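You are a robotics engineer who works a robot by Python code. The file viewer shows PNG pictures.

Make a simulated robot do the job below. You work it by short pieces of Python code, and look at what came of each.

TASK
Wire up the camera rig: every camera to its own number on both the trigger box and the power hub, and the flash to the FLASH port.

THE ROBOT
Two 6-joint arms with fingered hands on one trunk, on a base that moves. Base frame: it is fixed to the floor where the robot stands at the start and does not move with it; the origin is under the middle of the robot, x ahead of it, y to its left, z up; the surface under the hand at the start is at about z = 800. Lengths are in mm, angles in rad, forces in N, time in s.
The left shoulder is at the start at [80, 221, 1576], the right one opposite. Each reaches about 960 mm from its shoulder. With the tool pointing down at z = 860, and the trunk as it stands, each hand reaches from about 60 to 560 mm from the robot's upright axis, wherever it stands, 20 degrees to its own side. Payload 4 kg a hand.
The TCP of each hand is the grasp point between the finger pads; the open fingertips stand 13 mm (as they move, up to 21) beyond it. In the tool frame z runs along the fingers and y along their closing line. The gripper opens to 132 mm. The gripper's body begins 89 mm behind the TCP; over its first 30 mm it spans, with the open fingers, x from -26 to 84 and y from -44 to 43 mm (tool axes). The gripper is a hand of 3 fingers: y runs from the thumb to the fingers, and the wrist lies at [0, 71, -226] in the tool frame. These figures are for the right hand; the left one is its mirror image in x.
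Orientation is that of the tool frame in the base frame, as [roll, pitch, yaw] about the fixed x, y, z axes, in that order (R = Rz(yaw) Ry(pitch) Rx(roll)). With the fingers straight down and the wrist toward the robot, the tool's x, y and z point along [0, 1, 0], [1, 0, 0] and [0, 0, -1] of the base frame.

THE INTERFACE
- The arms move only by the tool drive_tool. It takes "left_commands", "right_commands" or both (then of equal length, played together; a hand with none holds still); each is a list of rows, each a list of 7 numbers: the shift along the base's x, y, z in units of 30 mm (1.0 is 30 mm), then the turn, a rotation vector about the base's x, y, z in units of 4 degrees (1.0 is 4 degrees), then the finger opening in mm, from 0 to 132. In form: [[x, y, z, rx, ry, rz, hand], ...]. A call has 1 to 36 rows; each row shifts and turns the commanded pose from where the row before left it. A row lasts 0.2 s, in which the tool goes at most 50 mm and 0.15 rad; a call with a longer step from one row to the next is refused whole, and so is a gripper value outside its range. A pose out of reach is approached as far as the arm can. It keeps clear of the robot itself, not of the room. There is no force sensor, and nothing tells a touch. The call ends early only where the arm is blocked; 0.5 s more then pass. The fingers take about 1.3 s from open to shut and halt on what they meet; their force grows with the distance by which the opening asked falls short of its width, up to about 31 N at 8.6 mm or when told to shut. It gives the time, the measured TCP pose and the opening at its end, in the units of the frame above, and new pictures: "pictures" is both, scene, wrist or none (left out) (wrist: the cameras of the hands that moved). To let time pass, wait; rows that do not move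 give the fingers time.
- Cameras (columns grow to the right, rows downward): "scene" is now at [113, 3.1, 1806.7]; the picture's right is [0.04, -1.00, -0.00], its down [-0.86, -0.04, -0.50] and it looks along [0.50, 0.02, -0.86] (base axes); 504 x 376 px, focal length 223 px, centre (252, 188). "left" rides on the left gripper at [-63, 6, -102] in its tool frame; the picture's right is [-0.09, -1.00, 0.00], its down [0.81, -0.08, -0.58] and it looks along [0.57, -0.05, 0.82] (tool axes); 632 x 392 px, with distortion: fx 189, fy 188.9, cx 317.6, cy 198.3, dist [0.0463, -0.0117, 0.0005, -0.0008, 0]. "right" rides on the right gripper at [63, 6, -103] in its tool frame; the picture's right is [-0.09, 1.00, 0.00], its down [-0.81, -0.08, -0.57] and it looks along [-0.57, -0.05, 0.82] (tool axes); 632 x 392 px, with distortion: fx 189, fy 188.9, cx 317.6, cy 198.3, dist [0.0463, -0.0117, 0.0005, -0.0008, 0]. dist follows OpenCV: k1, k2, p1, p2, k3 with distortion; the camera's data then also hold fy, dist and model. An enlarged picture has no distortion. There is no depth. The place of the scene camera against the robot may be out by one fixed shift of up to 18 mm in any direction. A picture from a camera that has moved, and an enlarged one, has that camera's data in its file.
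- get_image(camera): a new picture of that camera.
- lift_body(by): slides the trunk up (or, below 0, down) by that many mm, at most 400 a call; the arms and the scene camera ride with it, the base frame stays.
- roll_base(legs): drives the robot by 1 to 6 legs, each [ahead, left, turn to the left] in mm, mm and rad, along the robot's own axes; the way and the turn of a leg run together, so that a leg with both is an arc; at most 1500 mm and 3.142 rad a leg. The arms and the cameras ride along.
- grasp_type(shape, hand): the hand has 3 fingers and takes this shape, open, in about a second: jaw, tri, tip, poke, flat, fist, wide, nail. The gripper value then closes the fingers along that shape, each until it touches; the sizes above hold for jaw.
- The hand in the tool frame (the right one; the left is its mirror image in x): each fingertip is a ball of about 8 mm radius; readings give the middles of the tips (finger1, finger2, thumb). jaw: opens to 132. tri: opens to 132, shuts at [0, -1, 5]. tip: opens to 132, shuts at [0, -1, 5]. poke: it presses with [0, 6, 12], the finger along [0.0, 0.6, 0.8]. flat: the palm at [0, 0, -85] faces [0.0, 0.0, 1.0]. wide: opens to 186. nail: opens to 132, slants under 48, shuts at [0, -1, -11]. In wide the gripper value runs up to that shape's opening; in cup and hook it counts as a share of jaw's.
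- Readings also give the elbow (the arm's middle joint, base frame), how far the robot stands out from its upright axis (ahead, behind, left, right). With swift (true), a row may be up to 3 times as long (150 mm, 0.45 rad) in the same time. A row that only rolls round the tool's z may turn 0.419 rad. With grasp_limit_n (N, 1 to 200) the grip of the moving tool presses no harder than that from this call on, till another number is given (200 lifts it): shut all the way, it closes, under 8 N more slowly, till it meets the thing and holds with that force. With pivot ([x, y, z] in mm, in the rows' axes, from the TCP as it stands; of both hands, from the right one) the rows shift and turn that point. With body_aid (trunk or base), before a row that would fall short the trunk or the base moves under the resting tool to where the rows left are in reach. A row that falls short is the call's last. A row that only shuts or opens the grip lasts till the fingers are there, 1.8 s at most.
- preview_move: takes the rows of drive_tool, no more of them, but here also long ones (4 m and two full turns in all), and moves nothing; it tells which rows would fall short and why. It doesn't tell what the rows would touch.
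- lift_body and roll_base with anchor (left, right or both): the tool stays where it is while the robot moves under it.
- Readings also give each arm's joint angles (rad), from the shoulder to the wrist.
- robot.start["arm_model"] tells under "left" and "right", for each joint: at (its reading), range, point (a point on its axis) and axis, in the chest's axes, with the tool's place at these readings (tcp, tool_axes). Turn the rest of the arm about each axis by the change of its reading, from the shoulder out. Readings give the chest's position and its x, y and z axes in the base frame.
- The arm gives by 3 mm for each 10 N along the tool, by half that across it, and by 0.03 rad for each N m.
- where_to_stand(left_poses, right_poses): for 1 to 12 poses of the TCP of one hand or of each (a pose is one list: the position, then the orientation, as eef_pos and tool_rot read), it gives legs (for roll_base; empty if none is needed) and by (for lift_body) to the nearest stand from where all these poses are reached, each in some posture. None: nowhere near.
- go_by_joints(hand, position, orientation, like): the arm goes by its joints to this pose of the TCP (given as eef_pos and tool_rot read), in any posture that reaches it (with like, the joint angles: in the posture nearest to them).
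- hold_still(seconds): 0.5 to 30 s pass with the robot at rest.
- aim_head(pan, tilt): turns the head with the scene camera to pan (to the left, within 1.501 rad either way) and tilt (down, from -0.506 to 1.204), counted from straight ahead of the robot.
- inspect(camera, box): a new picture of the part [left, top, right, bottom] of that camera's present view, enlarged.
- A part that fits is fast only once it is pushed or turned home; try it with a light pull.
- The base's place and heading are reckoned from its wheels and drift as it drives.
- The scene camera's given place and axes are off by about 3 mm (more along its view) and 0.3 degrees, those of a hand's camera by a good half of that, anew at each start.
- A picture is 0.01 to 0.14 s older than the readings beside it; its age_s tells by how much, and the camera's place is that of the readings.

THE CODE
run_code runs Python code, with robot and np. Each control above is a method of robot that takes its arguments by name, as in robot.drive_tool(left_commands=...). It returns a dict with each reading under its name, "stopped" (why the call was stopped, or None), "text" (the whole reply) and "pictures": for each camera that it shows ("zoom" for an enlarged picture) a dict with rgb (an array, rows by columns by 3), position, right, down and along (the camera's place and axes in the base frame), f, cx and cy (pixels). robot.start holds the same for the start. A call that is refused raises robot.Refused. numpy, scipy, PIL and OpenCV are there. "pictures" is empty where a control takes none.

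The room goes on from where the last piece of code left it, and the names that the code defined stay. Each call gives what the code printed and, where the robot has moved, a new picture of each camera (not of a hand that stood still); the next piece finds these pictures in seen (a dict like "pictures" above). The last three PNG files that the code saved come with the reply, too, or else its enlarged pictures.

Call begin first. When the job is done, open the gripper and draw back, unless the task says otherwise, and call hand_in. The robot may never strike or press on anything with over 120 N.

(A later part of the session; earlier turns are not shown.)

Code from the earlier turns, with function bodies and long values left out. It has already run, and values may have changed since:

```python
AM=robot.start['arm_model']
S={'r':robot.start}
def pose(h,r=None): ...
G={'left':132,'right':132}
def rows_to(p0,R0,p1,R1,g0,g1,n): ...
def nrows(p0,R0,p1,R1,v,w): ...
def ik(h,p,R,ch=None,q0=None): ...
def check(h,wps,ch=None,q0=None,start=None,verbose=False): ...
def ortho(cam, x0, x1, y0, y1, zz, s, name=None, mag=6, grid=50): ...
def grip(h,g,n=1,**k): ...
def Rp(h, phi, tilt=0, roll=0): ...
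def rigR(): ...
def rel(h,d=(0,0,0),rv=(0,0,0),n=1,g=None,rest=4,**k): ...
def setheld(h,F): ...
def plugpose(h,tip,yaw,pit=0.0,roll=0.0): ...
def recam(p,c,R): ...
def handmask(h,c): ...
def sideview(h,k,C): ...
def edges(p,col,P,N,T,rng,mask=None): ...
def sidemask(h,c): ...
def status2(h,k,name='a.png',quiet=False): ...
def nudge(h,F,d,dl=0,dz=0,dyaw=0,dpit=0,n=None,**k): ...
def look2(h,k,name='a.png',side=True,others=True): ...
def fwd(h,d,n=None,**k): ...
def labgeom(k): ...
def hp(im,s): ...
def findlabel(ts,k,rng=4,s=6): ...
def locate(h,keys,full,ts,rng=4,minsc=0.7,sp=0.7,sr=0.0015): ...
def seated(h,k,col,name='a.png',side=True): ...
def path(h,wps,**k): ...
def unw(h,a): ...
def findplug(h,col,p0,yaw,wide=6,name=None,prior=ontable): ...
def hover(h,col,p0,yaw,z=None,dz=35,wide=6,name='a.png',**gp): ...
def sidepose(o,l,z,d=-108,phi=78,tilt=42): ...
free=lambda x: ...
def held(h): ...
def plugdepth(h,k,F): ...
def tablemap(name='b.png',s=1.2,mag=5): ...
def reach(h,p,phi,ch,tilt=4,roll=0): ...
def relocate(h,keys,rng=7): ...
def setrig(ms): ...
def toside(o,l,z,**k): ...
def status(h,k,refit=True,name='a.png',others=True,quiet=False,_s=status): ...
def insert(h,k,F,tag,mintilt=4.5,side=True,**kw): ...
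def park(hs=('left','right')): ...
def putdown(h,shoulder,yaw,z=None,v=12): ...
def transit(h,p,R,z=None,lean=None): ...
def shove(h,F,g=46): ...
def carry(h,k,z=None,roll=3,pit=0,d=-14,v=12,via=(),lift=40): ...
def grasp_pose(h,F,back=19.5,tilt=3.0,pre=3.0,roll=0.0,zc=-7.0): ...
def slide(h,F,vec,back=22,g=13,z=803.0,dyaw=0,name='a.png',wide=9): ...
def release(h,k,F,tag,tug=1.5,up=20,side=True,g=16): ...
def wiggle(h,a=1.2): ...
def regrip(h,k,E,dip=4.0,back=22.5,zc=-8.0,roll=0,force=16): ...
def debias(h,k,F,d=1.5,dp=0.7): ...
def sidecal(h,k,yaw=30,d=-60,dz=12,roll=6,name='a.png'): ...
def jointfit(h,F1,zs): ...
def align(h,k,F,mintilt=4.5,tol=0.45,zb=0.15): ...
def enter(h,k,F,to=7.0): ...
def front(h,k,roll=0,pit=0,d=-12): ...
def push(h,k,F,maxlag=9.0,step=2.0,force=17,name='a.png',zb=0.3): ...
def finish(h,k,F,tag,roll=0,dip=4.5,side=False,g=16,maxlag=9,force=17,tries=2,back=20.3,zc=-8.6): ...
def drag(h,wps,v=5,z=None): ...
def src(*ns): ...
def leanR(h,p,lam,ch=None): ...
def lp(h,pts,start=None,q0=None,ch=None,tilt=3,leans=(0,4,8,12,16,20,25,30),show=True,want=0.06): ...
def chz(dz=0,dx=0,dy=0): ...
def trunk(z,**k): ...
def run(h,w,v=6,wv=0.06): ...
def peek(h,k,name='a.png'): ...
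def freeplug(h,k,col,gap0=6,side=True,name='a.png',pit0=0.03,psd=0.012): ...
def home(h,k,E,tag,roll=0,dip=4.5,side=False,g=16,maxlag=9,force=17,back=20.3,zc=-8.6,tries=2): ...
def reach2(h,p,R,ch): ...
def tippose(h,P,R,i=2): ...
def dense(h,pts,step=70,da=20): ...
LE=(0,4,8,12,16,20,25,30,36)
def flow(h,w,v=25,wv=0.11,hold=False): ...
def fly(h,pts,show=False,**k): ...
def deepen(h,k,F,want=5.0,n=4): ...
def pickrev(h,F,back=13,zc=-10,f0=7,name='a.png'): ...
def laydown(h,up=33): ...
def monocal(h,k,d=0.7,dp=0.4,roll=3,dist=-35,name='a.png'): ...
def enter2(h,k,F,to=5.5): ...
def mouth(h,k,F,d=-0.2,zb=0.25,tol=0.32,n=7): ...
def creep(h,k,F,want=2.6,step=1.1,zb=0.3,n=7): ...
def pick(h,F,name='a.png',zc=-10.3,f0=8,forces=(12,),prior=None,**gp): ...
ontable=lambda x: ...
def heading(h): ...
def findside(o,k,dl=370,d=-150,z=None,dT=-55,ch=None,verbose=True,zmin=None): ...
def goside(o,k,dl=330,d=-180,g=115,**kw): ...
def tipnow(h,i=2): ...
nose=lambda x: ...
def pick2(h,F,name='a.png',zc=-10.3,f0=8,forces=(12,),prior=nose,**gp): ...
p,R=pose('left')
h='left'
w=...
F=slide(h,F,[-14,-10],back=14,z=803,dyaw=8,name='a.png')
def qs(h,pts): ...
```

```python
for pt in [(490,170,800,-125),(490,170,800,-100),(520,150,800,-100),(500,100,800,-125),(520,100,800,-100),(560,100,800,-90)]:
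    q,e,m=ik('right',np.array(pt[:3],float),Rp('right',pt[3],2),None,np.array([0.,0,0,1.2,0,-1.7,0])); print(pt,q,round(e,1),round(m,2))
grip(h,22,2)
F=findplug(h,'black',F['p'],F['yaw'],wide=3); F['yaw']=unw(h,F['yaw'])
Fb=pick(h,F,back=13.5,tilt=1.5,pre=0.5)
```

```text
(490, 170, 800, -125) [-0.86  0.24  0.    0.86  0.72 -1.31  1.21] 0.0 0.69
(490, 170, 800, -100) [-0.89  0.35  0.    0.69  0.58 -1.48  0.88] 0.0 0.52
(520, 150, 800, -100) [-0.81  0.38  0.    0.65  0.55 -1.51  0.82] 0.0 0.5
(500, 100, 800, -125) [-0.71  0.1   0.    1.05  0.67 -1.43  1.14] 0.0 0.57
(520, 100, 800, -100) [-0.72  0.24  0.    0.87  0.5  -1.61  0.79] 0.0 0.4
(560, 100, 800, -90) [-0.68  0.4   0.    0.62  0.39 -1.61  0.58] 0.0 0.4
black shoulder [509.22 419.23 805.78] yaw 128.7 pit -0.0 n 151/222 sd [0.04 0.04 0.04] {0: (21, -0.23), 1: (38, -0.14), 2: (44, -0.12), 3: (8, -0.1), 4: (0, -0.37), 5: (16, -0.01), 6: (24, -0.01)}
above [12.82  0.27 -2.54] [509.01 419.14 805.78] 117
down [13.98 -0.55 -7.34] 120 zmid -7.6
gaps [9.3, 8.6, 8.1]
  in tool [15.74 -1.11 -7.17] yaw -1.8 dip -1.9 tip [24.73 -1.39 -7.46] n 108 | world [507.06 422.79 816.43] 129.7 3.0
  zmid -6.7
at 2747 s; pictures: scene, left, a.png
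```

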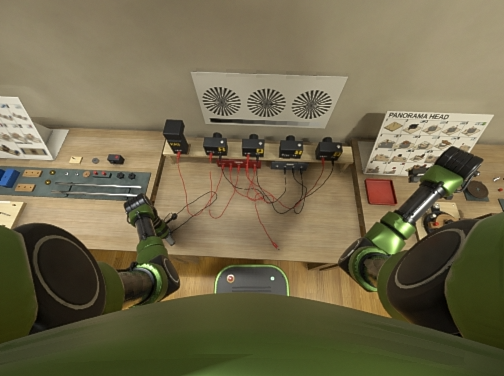

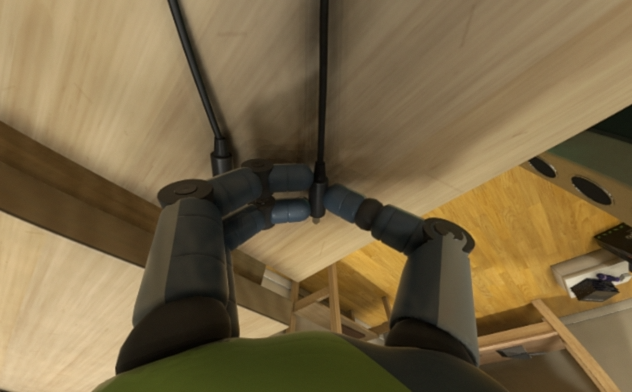

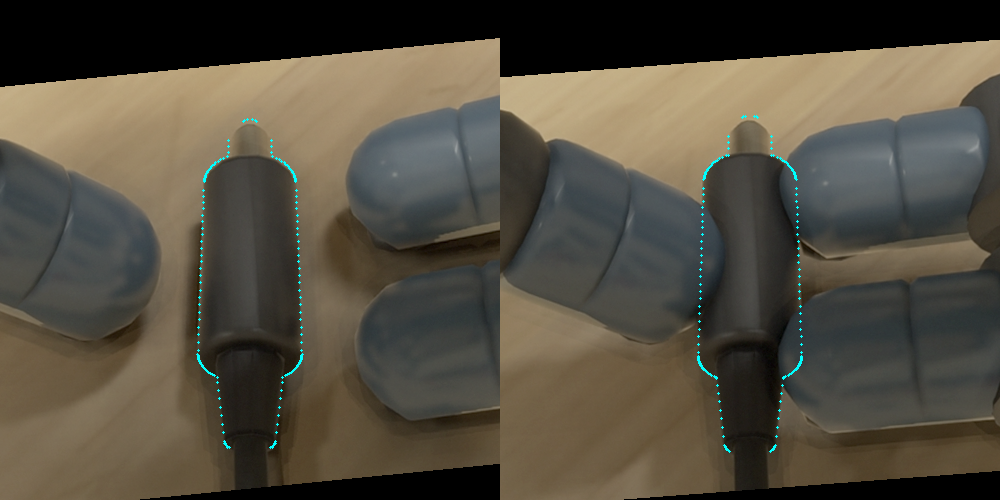

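```python
fly(h,[(498,412,812,155,1.5),(475,375,812,195,1.5),(468,300,812,215,1.5),(475,180,812,228,1.5)],v=9,hold=True,show=True)
M=ortho('scene',420,780,0,500,804,2.2,'b.png',mag=5)
```

```text
lean/marg/elbow 0/0.12/e1.2 0/0.15/e1.3 0/0.21/e1.4 0/0.33/e1.4 0/0.51/e1.5 0/0.69/e1.6 0/0.67/e1.6 0/0.66/e1.6
t=2752.5 stop=None | l [469.5 282.3 810.1] rpy[ 179.9   -1.5 -143.2] gap 6.9 | r [ 651.  -556.4 1088. ] rpy[-179.9   18.   180. ] gap 22.2
STOP None ["left hand out of reach, approached as far as the arm can: row 27 (row 27: the arm would meet the robot's body; short by 8.0 mm and 0.017 rad)"]
Traceback (most recent call last):
  File "code279", line 1, in <module>
    fly(h,[(498,412,812,155,1.5),(475,375,812,195,1.5),(468,300,812,215,1.5),(475,180,812,228,1.5)],v=9,hold=True,show=True)
    ~~~^^^^^^^^^^^^^^^^^^^^^^^^^^^^^^^^^^^^^^^^^^^^^^^^^^^^^^^^^^^^^^^^^^^^^^^^^^^^^^^^^^^^^^^^^^^^^^^^^^^^^^^^^^^^^^^^^^^^^
  File "code161", line 25, in fly
    w=lp(h,dense(h,pts),leans=LE,show=show); flow(h,w,**k); return w
                                             ~~~~^^^^^^^^^
  File "code161", line 19, in flow
    while rows: drive(quiet=True,**{h+'_commands':rows[:36]}); rows=rows[36:]
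                ~~~~~^^^^^^^^^^^^^^^^^^^^^^^^^^^^^^^^^^^^^^^^
  File "code5", line 9, in drive
    if not ok: raise Short()
               ^^^^^^^^^^^^^
Short
at 2753 s; pictures: scene, left
```

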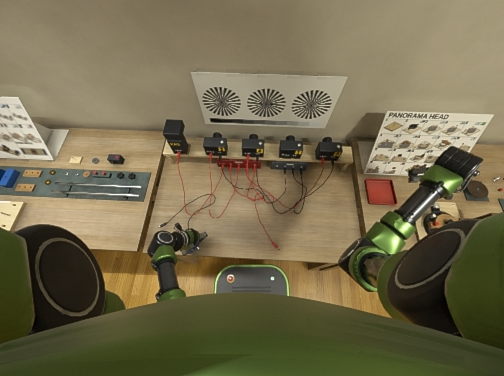

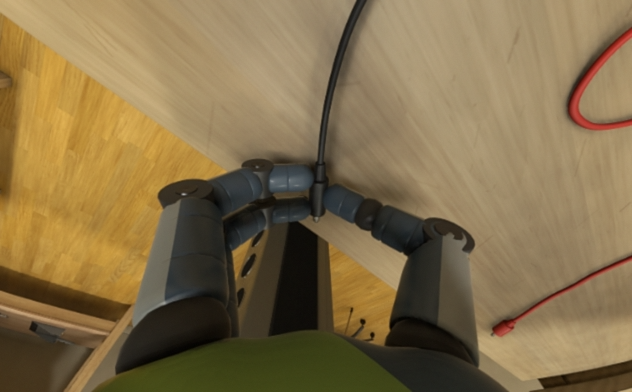

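```python
def prev(h,pts,v=40):
    w=lp(h,dense(h,pts),leans=LE,show=False); p0,R0=pose(h); rows=[]
    for u in w:
        n=nrows(p0,R0,*u,v,0.14); rows+=rows_to(p0,R0,*u,G[h],G[h],n); p0,R0=u
    r=robot.preview_move(**{h+'_commands':rows[:36]}); print(len(rows),r['text'][:400])
prev(h,[(510,240,812,215,1.5),(535,150,812,215,1.5)])
prev(h,[(520,250,812,225,1.5),(545,190,812,235,1.5)])
prev(h,[(510,240,812,200,1.5),(525,120,812,195,1.5)])
M=ortho('scene',420,780,0,500,804,2.2,'b.png',mag=5)
```

```text
6 every row is in reach
left fingertips at the last pose, as now bent (base frame): [[541.0, 166.0, 823.0], [521.0, 152.0, 823.0], [544.0, 140.0, 825.0]]
4 every row is in reach
left fingertips at the last pose, as now bent (base frame): [[545.0, 207.0, 823.0], [532.0, 187.0, 823.0], [558.0, 184.0, 825.0]]
7 every row is in reach
left fingertips at the last pose, as now bent (base frame): [[536.0, 134.0, 823.0], [513.0, 127.0, 823.0], [531.0, 108.0, 825.0]]
at 2753 s; pictures: scene, b.png
```

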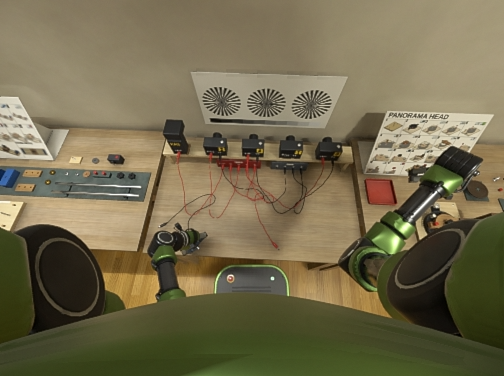

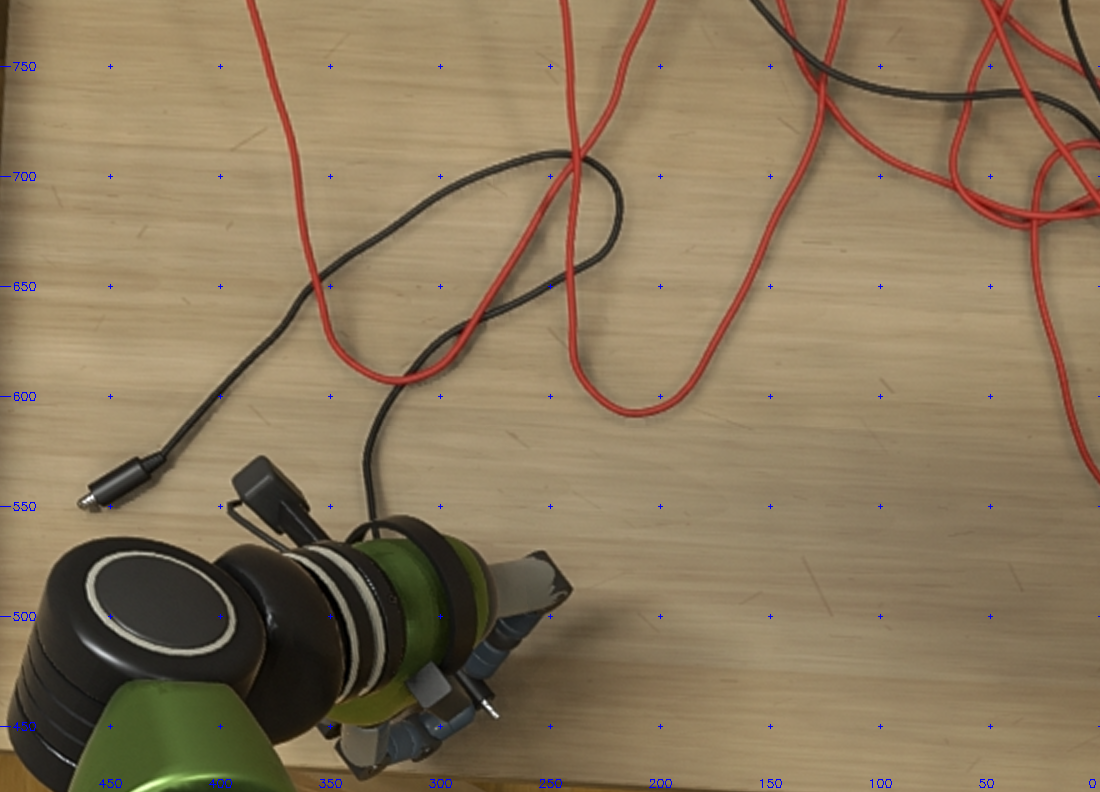

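```python
prev(h,[(505,235,812,217,1.5),(530,150,812,218,1.5),(535,90,812,215,1.5)])
fly(h,[(505,235,812,217,1.5),(530,150,812,218,1.5)],v=8,hold=True,show=True)
print(S['r']['left_joint angles'])
M=ortho('scene',420,780,0,500,804,2.2,'b.png',mag=5)
```

```text
8 every row is in reach
left fingertips at the last pose, as now bent (base frame): [[541.0, 106.0, 823.0], [521.0, 92.0, 823.0], [544.0, 81.0, 825.0]]
lean/marg/elbow 0/0.75/e1.6 0/0.78/e1.5 0/0.82/e1.5
gaps [6.4] 6.4 [528.7 151.3 811.6]
[-0.262, -0.34, 0.0, 1.52, 0.661, -0.709, 2.107]
at 2759 s; pictures: scene, left, b.png
```

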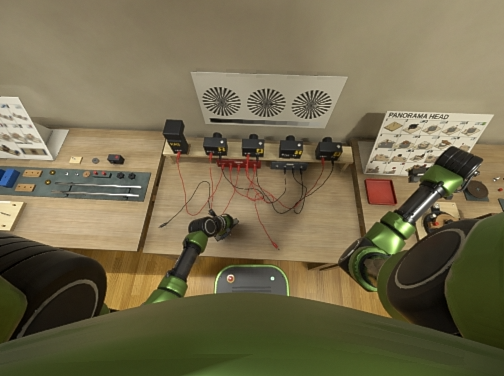

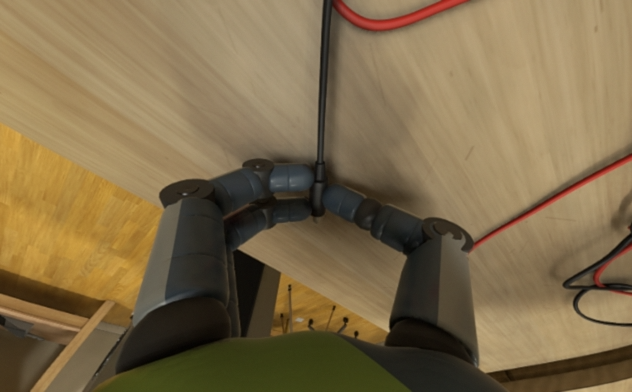

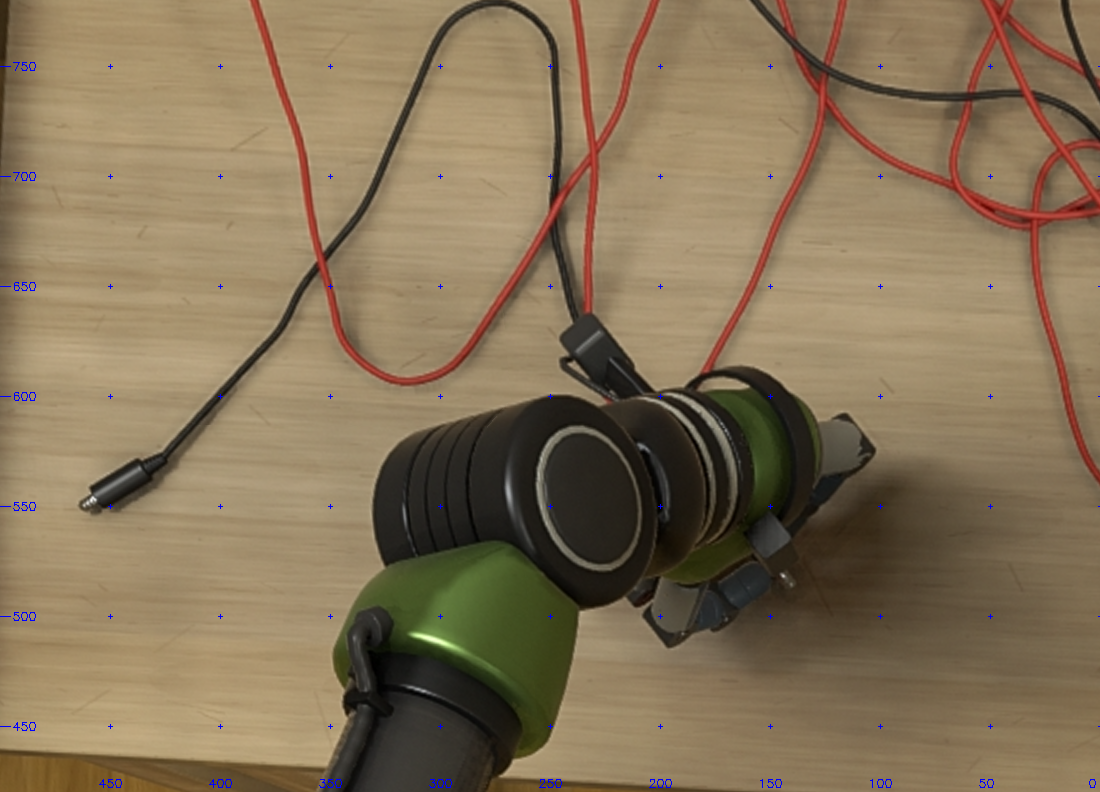

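```python
prev(h,[(520,85,811,220,1.5)])
fly(h,[(520,85,811,220,1.5)],v=7,hold=True,show=True); print(S['r']['left_joint angles'])
p,R=pose(h); rel(h,[0,0,800.5-p[2]],n=3); grip(h,14,5); grip(h,22,3); rel(h,[0,0,33],n=3)
F=findplug(h,'black',[508,75],220,wide=12,name='a.png'); print(F['p'],F['yaw'],F['n'])
```

```text
2 every row is in reach
left fingertips at the last pose, as now bent (base frame): [[523.0, 100.0, 821.0], [505.0, 85.0, 821.0], [528.0, 76.0, 823.0]]
lean/marg/elbow 0/0.46/e1.5
gaps [6.4] 6.4 [520.6  85.2 810.8]
[-0.557, -0.297, 0.0, 1.487, 0.417, -0.562, 2.562]
black shoulder [511.    77.55 805.79] yaw 227.6 pit -0.0 n 149/218 sd [0.04 0.04 0.04] {0: (18, 0.01), 1: (35, -0.13), 2: (43, -0.01), 3: (8, -0.05), 4: (12, -0.09), 5: (10, -0.01), 6: (23, 0.0)}
[511.    77.55 805.79] 227.6218974805338 149
at 2769 s; pictures: scene, left, a.png
```

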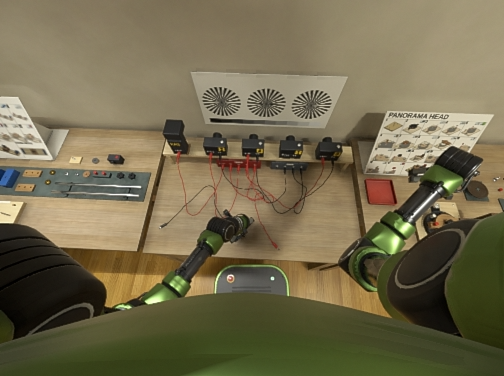

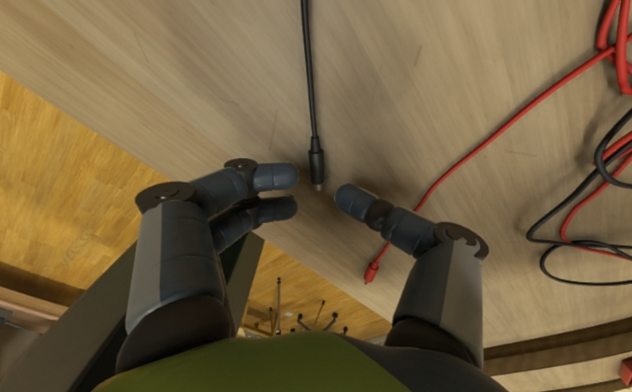

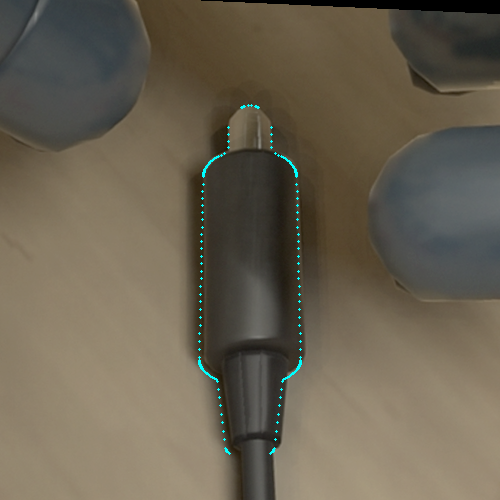

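```python
fly(h,[(540,130,880,205,3),(560,300,890,160,3),(562,448,850,120,3)],show=True)
F=findplug(h,'black',[557,457],121,wide=9,name='c.png'); F['yaw']=unw(h,F['yaw']); print(F['p'],F['yaw'],F['n']); assert F['n']>140
p,R=grasp_pose(h,F,back=13.5,tilt=1.5,pre=.5); print(check(h,[(p+[0,0,14],R)]),check(h,[(p+[0,0,14],R),(p-[0,0,4],R)]),S['r']['chest position'])
```

```text
lean/marg/elbow 0/0.67/e1.7 0/0.64/e1.7 0/0.34/e1.6 0/0.10/e1.6 8/0.10/e1.6 8/0.06/e1.4 8/0.10/e1.3
black shoulder [554.76 453.01 805.79] yaw 120.8 pit -0.0 n 215/232 sd [0.03 0.04 0.04] {0: (48, -0.04), 1: (54, -0.02), 2: (61, -0.1), 3: (9, -0.07), 4: (0, -0.31), 5: (18, 0.02), 6: (25, 0.04)}
[554.76 453.01 805.79] 120.84759340879589 215
{'q': array([ 0.54,  0.17,  0.  ,  1.  , -0.03, -1.87,  0.  ]), 'marg': np.float64(0.105), 'err': np.float64(0.0), 'minw': np.float64(1.87)} {'q': array([ 0.54,  0.21,  0.  ,  0.89, -0.03, -1.8 ,  0.01]), 'marg': np.float64(0.105), 'err': np.float64(0.0), 'minw': np.float64(1.8)} [204.3, 46.7, 1567.8]
at 2776 s; pictures: scene, left, c.png
```

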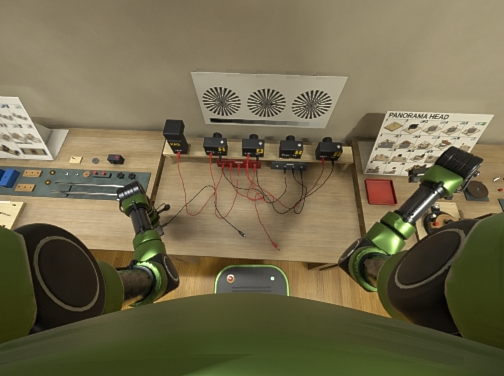

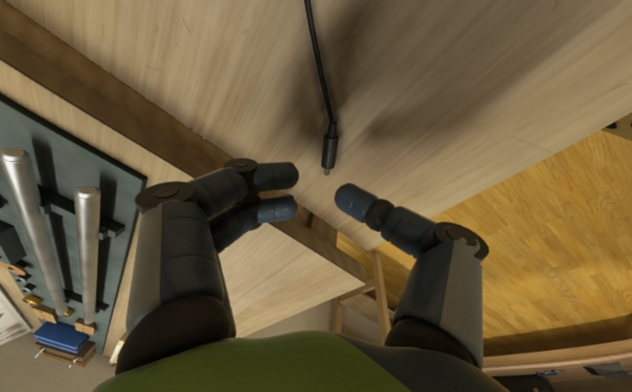

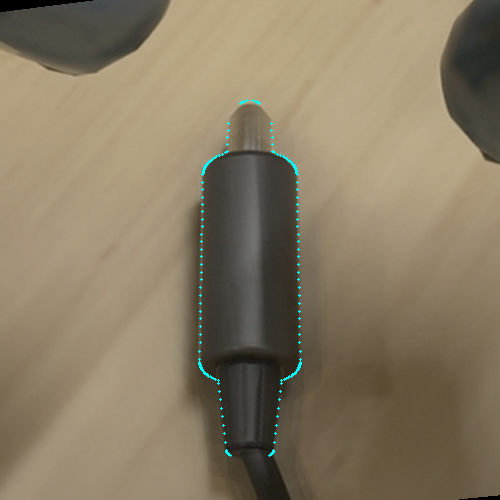

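```python
Fb=pick(h,F,back=13.5,tilt=1.5,pre=0.5)
pts=[(525,440,812,155,1.5),(488,385,812,190,1.5),(485,300,812,205,1.5),(490,215,812,208,1.5)]
prev(h,pts)
```

```text
above [12.91 -0.64 -1.18] [554.69 452.75 805.81] 177
down [12.89  0.23 -6.85] 173 zmid -7.1
gaps [10.1, 9.8, 8.6]
  in tool [14.27 -1.36 -7.09] yaw -2.1 dip 0.5 tip [23.27 -1.7  -7.02] n 104 | world [552.44 453.41 814.28] 122.6 0.8
  zmid -7.2
20 every row is in reach
left fingertips at the last pose, as now bent (base frame): [[495.0, 230.0, 823.0], [475.0, 218.0, 824.0], [496.0, 203.0, 827.0]]
at 2786 s; pictures: scene, left, a.png
```

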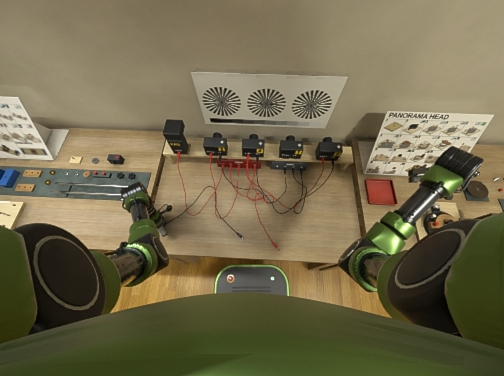

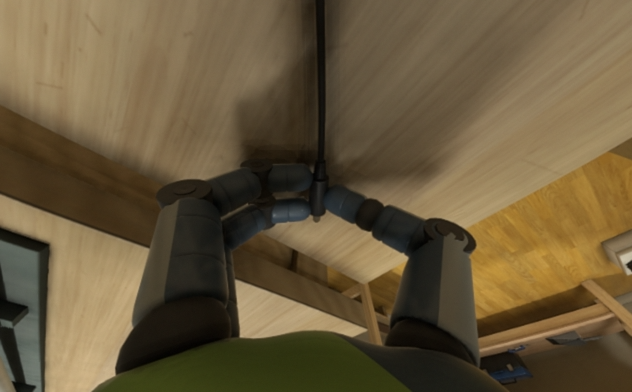

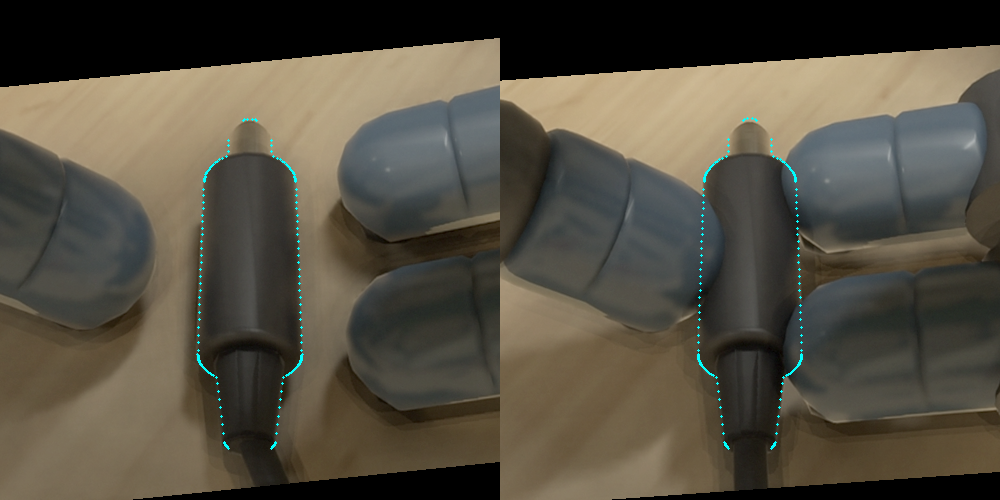

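```python
fly(h,pts,v=8,hold=True,show=True)
M=ortho('scene',420,780,0,500,804,2.2,'b.png',mag=5)
```

```text
lean/marg/elbow 0/0.15/e1.0 0/0.16/e1.1 0/0.21/e1.3 0/0.30/e1.4 0/0.45/e1.5 0/0.61/e1.5 0/0.75/e1.6 0/0.74/e1.6
gaps [8.7, 8.7] 8.7 [489.7 215.4 812.5]
at 2800 s; pictures: scene, left, b.png
```

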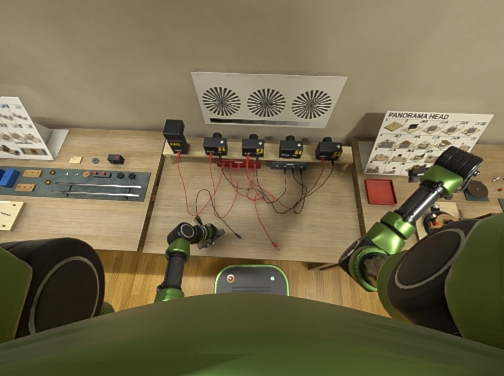

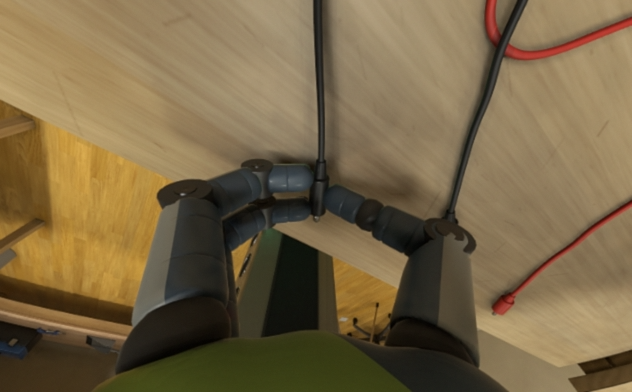

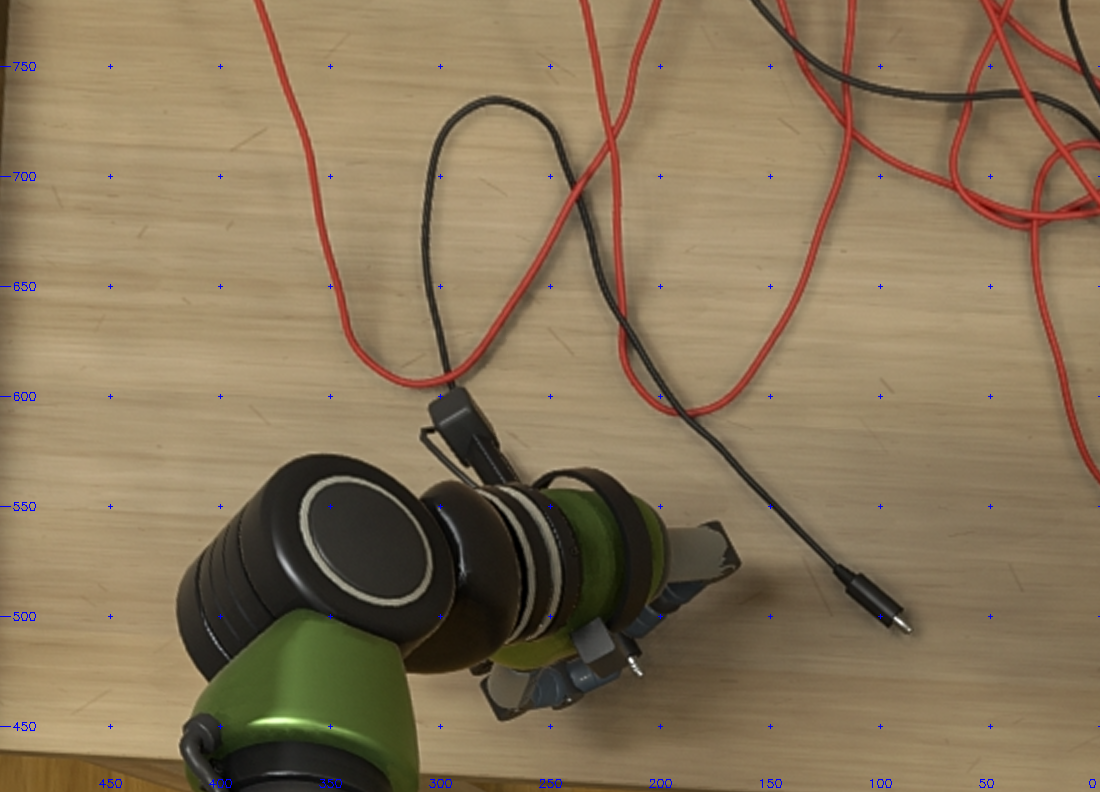

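```python
p,R=pose(h); rel(h,[0,0,800.5-p[2]],n=3); grip(h,14,5); grip(h,22,3); rel(h,[0,0,33],n=3)
fly(h,[(530,260,890,185,3),(590,420,960,90,10),(640,600,1060,10,20)],show=True)
h='right'
M=ortho('scene',420,780,-100,400,804,2.2,'b.png',mag=5)
```

```text
lean/marg/elbow 0/0.64/e1.7 0/0.39/e1.7 0/0.11/e1.7 16/0.12/e1.8 25/0.16/e1.9 25/0.10/e1.9 25/0.13/e1.9 12/0.07/e1.8 0/0.12/e1.8 0/0.31/e1.8 0/0.60/e1.9
at 2816 s; pictures: scene, left, b.png
```

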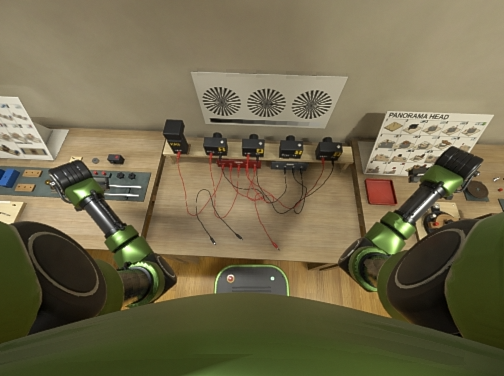

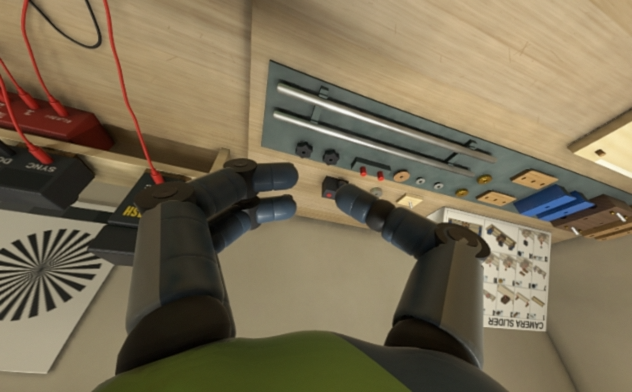

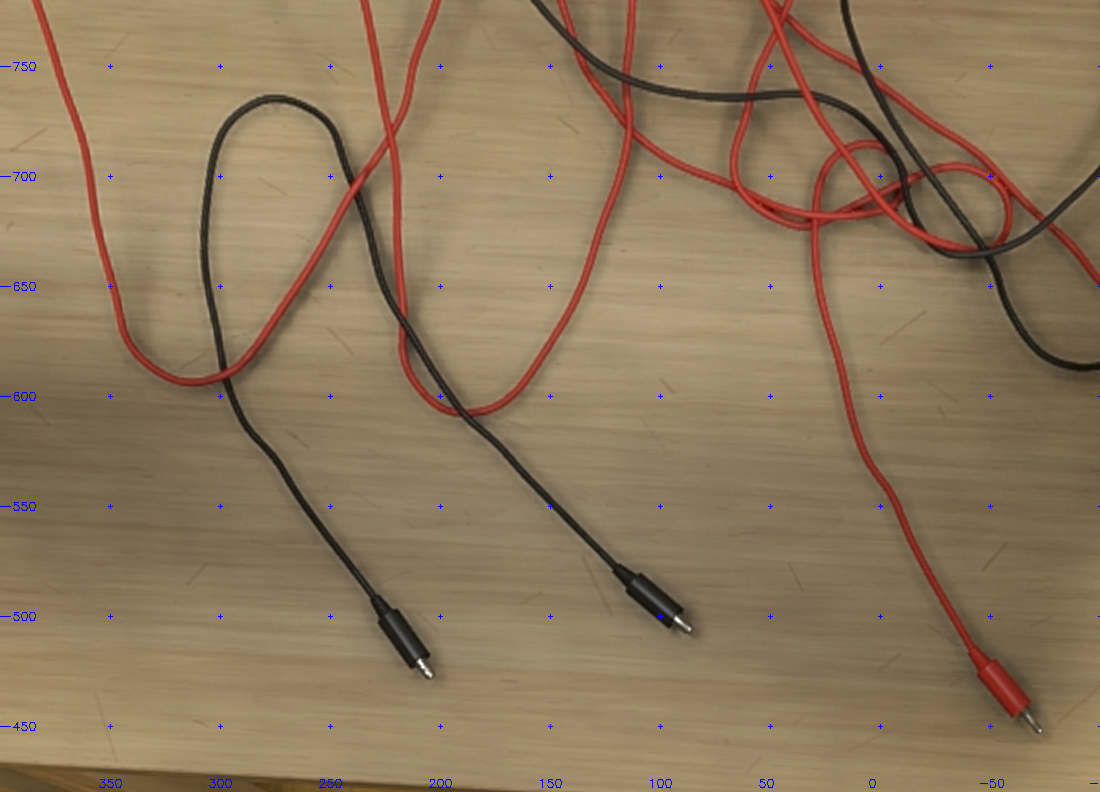

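```python
fly(h,[(590,-300,980,-60,10),(540,-50,900,-110,3),(507,103,850,-129,3)],show=True)
F=findplug(h,'black',[498,93],-129,wide=9,name='c.png'); F['yaw']=unw(h,F['yaw']); print(F['p'],F['yaw'],F['n']); assert F['n']>140
Fb=pick(h,F,back=13.5,tilt=1.5,pre=0.5)
pts=[(500,40,815,-112,1.5),(515,-60,816,-98,1.5),(530,-200,812,-92,1.5)]
prev(h,pts)
```

```text
lean/marg/elbow 0/0.46/e1.7 0/0.33/e1.8 0/0.19/e1.8 4/0.08/e1.8 16/0.11/e1.9 25/0.14/e2.0 25/0.14/e1.9 20/0.11/e1.8 12/0.12/e1.7 0/0.11/e1.5 0/0.23/e1.4 0/0.41/e1.3
black shoulder [499.67  89.54 805.8 ] yaw -131.0 pit 0.0 n 153/222 sd [0.04 0.04 0.04] {0: (27, -0.16), 1: (52, -0.01), 2: (42, 0.14), 3: (8, -0.04), 4: (12, 0.03), 5: (2, 0.26), 6: (10, 0.24)}
[499.67  89.54 805.8 ] -131.02551192114834 153
above [-12.4   -0.36  -2.46] [500.26  91.06 805.81] 131
down [-15.19   0.69  -7.68] 133 zmid -8.0
gaps [7.9, 6.8, 6.7]
  in tool [-18.81  -2.1   -4.86] yaw -5.3 dip -4.3 tip [-27.74  -2.94  -5.54] n 104 | world [496.58  88.35 814.48] -137.8 5.7
  zmid -3.4
14 every row is in reach
right fingertips at the last pose, as now bent (base frame): [[541.0, -188.0, 823.0], [540.0, -212.0, 824.0], [517.0, -199.0, 826.0]]
at 2838 s; pictures: scene, right, c.png, a.png
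```

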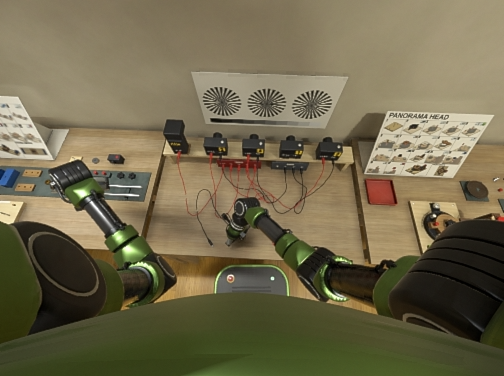

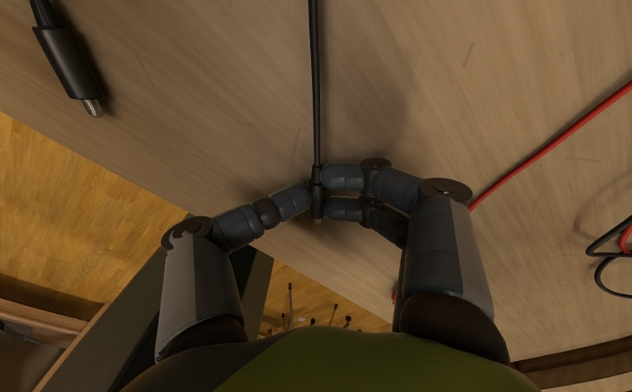

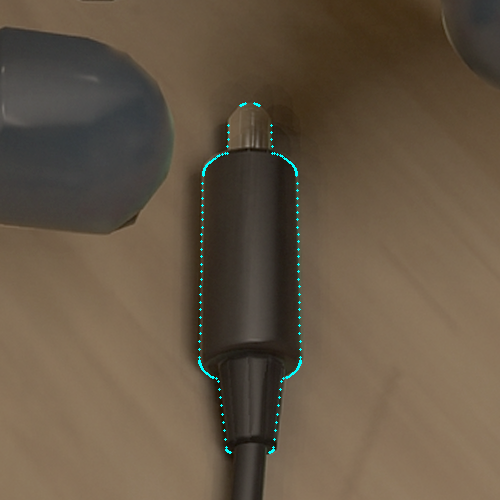

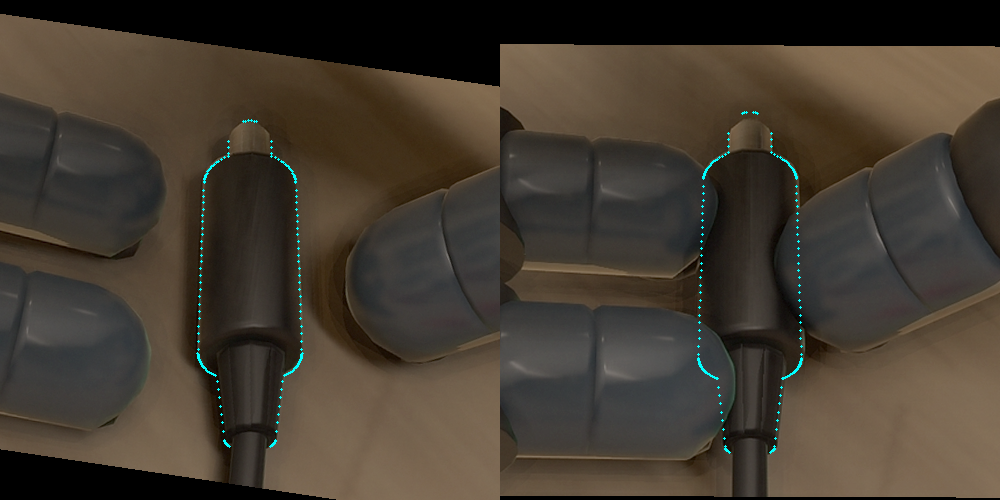

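```python
pts=[(505,40,814,-112,1.5),(530,-60,816,-98,1.5),(535,-200,811,-92,1.5)]
fly(h,pts,v=8,hold=True,show=True)
M=ortho('scene',420,780,-280,400,804,1.8,'b.png',mag=5)
```

```text
lean/marg/elbow 0/0.47/e1.1 0/0.35/e1.2 0/0.23/e1.2 0/0.15/e1.2 0/0.11/e1.3 0/0.10/e1.3 0/0.10/e1.2
gaps [6.0, 5.9] 5.9 [ 534.7 -198.9  811. ]
at 2851 s; pictures: scene, right, b.png
```

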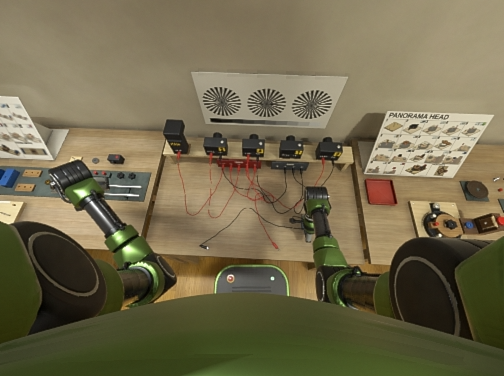

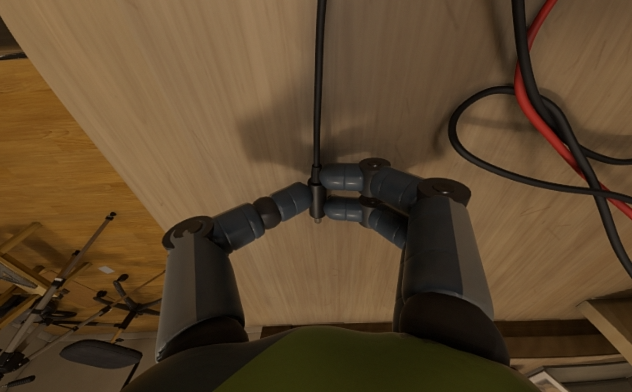

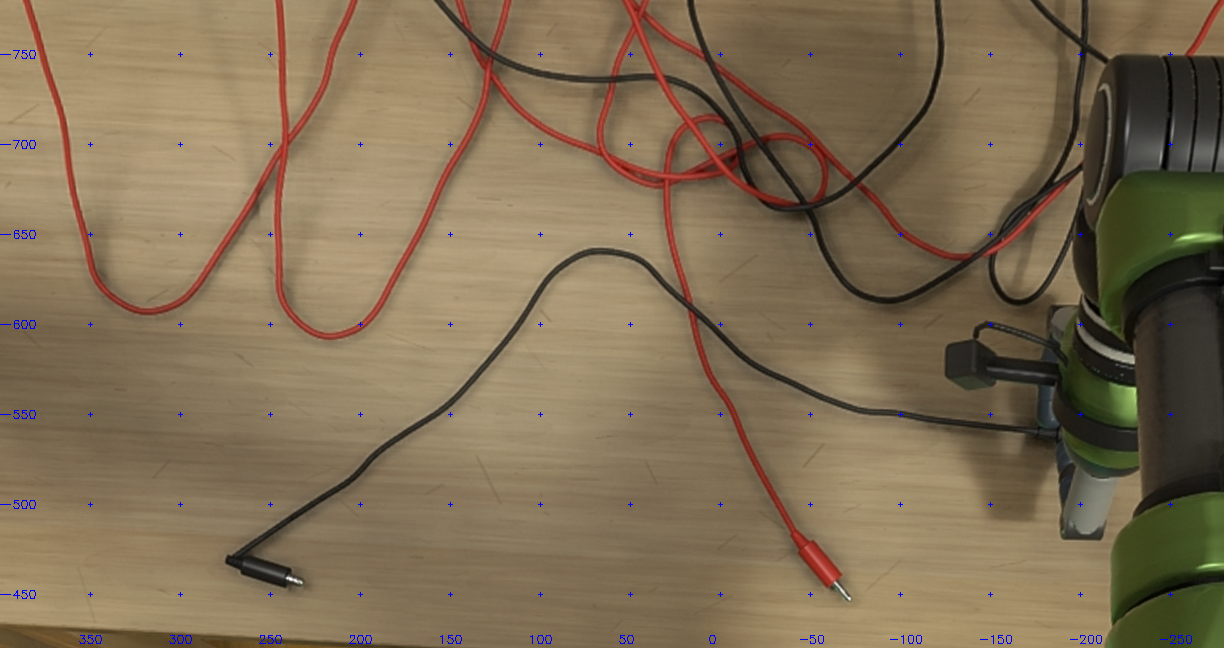

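```python
pts=[(545,-290,810,-88,1.5),(560,-365,810,-85,1.5)]
fly(h,pts,v=7,hold=True,show=True)
M=ortho('scene',420,780,-400,320,804,1.8,'b.png',mag=5)
```

```text
lean/marg/elbow 0/0.11/e1.2 0/0.15/e1.2 0/0.19/e1.1 0/0.24/e1.0
gaps [6.0] 5.9 [ 560.  -364.6  810.5]
at 2860 s; pictures: scene, right, b.png
```

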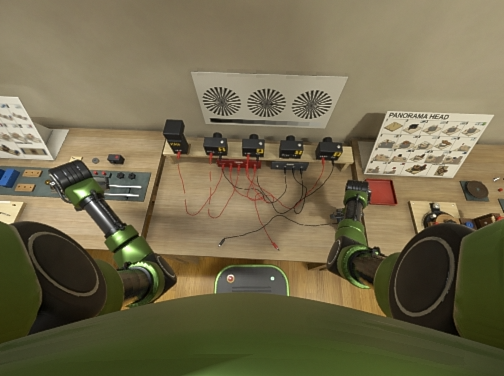

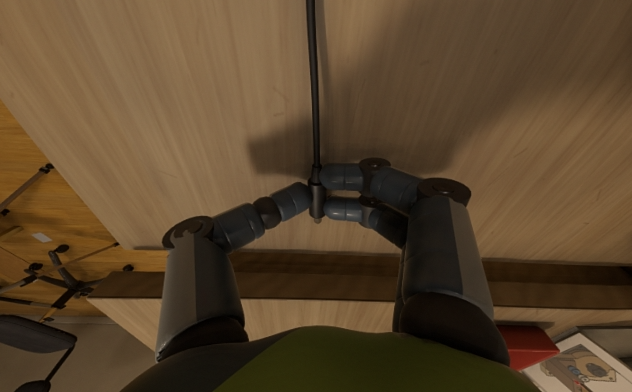

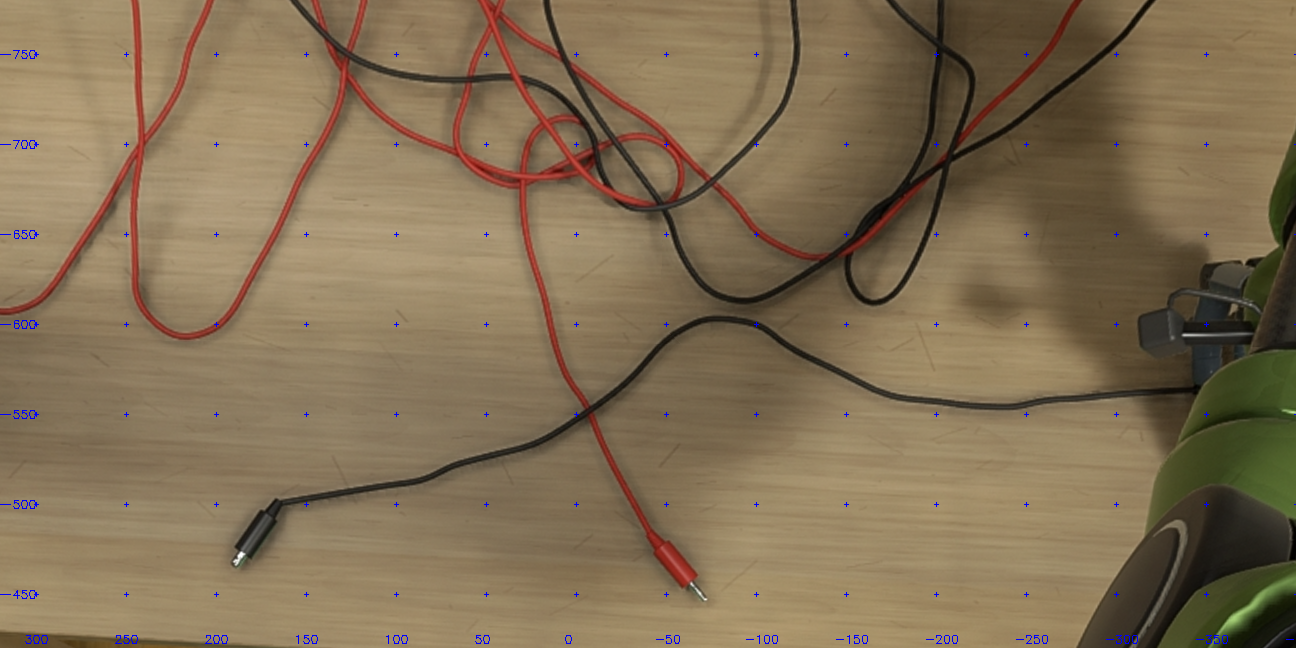

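```python
p,R=pose(h); rel(h,[0,0,800.5-p[2]],n=3); grip(h,14,5); grip(h,22,3); rel(h,[0,0,25],n=3)
fly(h,[(590,-420,930,-60,10),(640,-550,1080,-10,20)],show=True)
h='left'
fly(h,[(560,380,960,80,10),(500,200,870,140,3),(486,177,850,145,3)],show=True)
F=findplug(h,'black',[473,186],145,wide=9,name='c.png'); F['yaw']=unw(h,F['yaw']); print(F['p'],F['yaw'],F['n'])
p,R=grasp_pose(h,F,back=13.5,tilt=1.5,pre=.5); print(check(h,[(p+[0,0,14],R)]),check(h,[(p+[0,0,14],R),(p-[0,0,4],R)]),S['r']['chest position'])
```

```text
lean/marg/elbow 0/0.16/e1.3 0/0.21/e1.5 0/0.29/e1.7 0/0.48/e1.8 0/0.67/e1.8
lean/marg/elbow 0/0.31/e1.8 0/0.11/e1.8 12/0.08/e1.9 20/0.08/e1.9 20/0.08/e1.9 12/0.07/e1.8 0/0.12/e1.6 0/0.28/e1.6
black shoulder [465.81 179.79 805.8 ] yaw 147.3 pit 0.0 n 94/222 sd [0.07 0.05 0.04] {0: (17, -0.12), 1: (35, 0.04), 2: (30, -0.03), 3: (4, -0.03), 5: (8, -0.17), 6: (0, -0.33)}
[465.81 179.79 805.8 ] 147.31878141439864 94
{'q': array([-0.15, -0.27,  0.  ,  1.46,  0.62, -1.56,  1.03]), 'marg': np.float64(0.385), 'err': np.float64(0.0), 'minw': np.float64(1.56)} {'q': array([-0.15, -0.24,  0.  ,  1.38,  0.62, -1.51,  1.  ]), 'marg': np.float64(0.385), 'err': np.float64(0.0), 'minw': np.float64(1.51)} [204.4, 45.7, 1569.1]
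at 2883 s; pictures: scene, right, left, c.png
```

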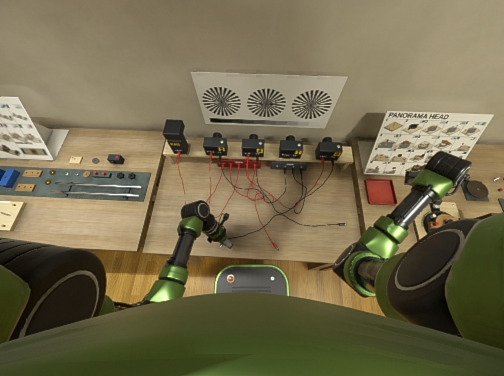

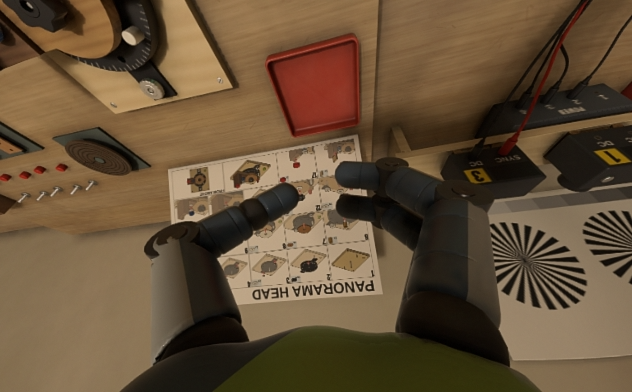

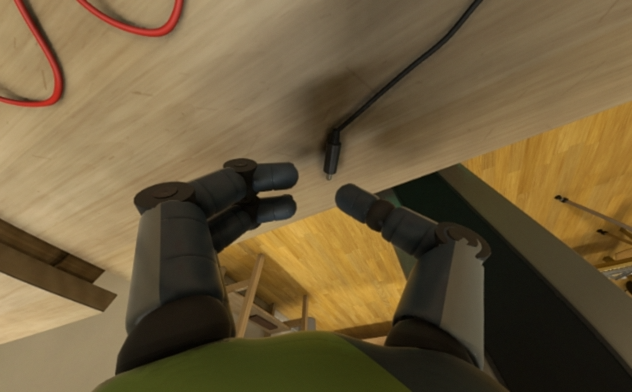

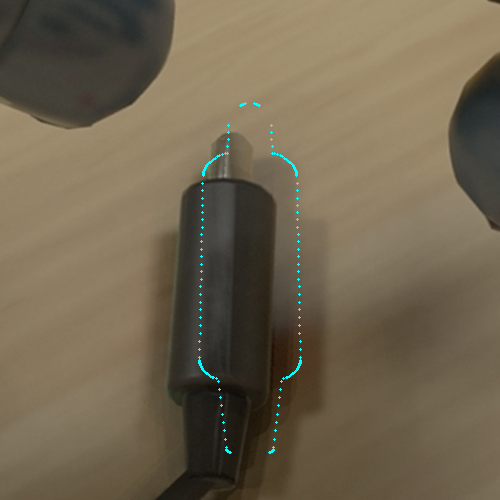

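```python
p0=F['p']-3.5*F['ax']+2.8*np.cross([0,0,1],F['ax'])
F=findplug(h,'black',p0,146,wide=3,name='c.png'); F['yaw']=unw(h,F['yaw']); print(F['p'],F['yaw'],F['n'])
```

```text
black shoulder [467.62 175.54 805.8 ] yaw 145.2 pit -0.0 n 128/230 sd [0.04 0.03 0.04] {0: (38, -0.02), 1: (54, -0.01), 2: (30, 0.0), 3: (3, -0.24), 4: (0, -0.24), 5: (3, 0.21), 6: (0, 0.07)}
[467.62 175.54 805.8 ] 145.22846718247553 128
at 2883 s; pictures: c.png
```

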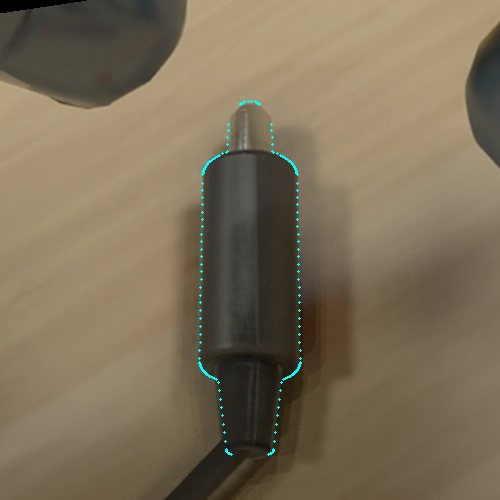

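```python
Fb=pick(h,F,back=13.5,tilt=1.5,pre=0.5)
pts=[(500,175,813,110,1.5),(545,160,815,55,1.5),(580,100,818,0,1.5),(595,10,822,-35,1.5)]
prev(h,pts); assert S['r']['left_finger_gap']>6.5
fly(h,pts,v=10,hold=True,show=True)
M=ortho('scene',420,780,-400,320,804,1.8,'b.png',mag=5)
```

```text
above [12.83 -0.6  -2.11] [470.2  175.31 805.77] 123
down [14.32  0.99 -6.84] 148 zmid -7.2
gaps [9.9, 9.6, 8.6]
  in tool [16.13 -0.34 -6.63] yaw -0.7 dip -2.5 tip [25.12 -0.45 -7.02] n 101 | world [466.83 175.54 814.19] 144.6 4.0
  zmid -5.9
30 every row is in reach
left fingertips at the last pose, as now bent (base frame): [[579.0, 7.0, 833.0], [598.0, -7.0, 835.0], [602.0, 19.0, 835.0]]
lean/marg/elbow 0/0.30/e1.4 0/0.19/e1.3 0/0.12/e1.3 0/0.09/e1.2 0/0.11/e1.2 0/0.15/e1.2 0/0.21/e1.1 0/0.30/e1.1 0/0.41/e1.1 0/0.53/e1.0
gaps [8.4] 8.4 [596.5  10.9 821.1]
at 2903 s; pictures: scene, left, a.png, b.png
```

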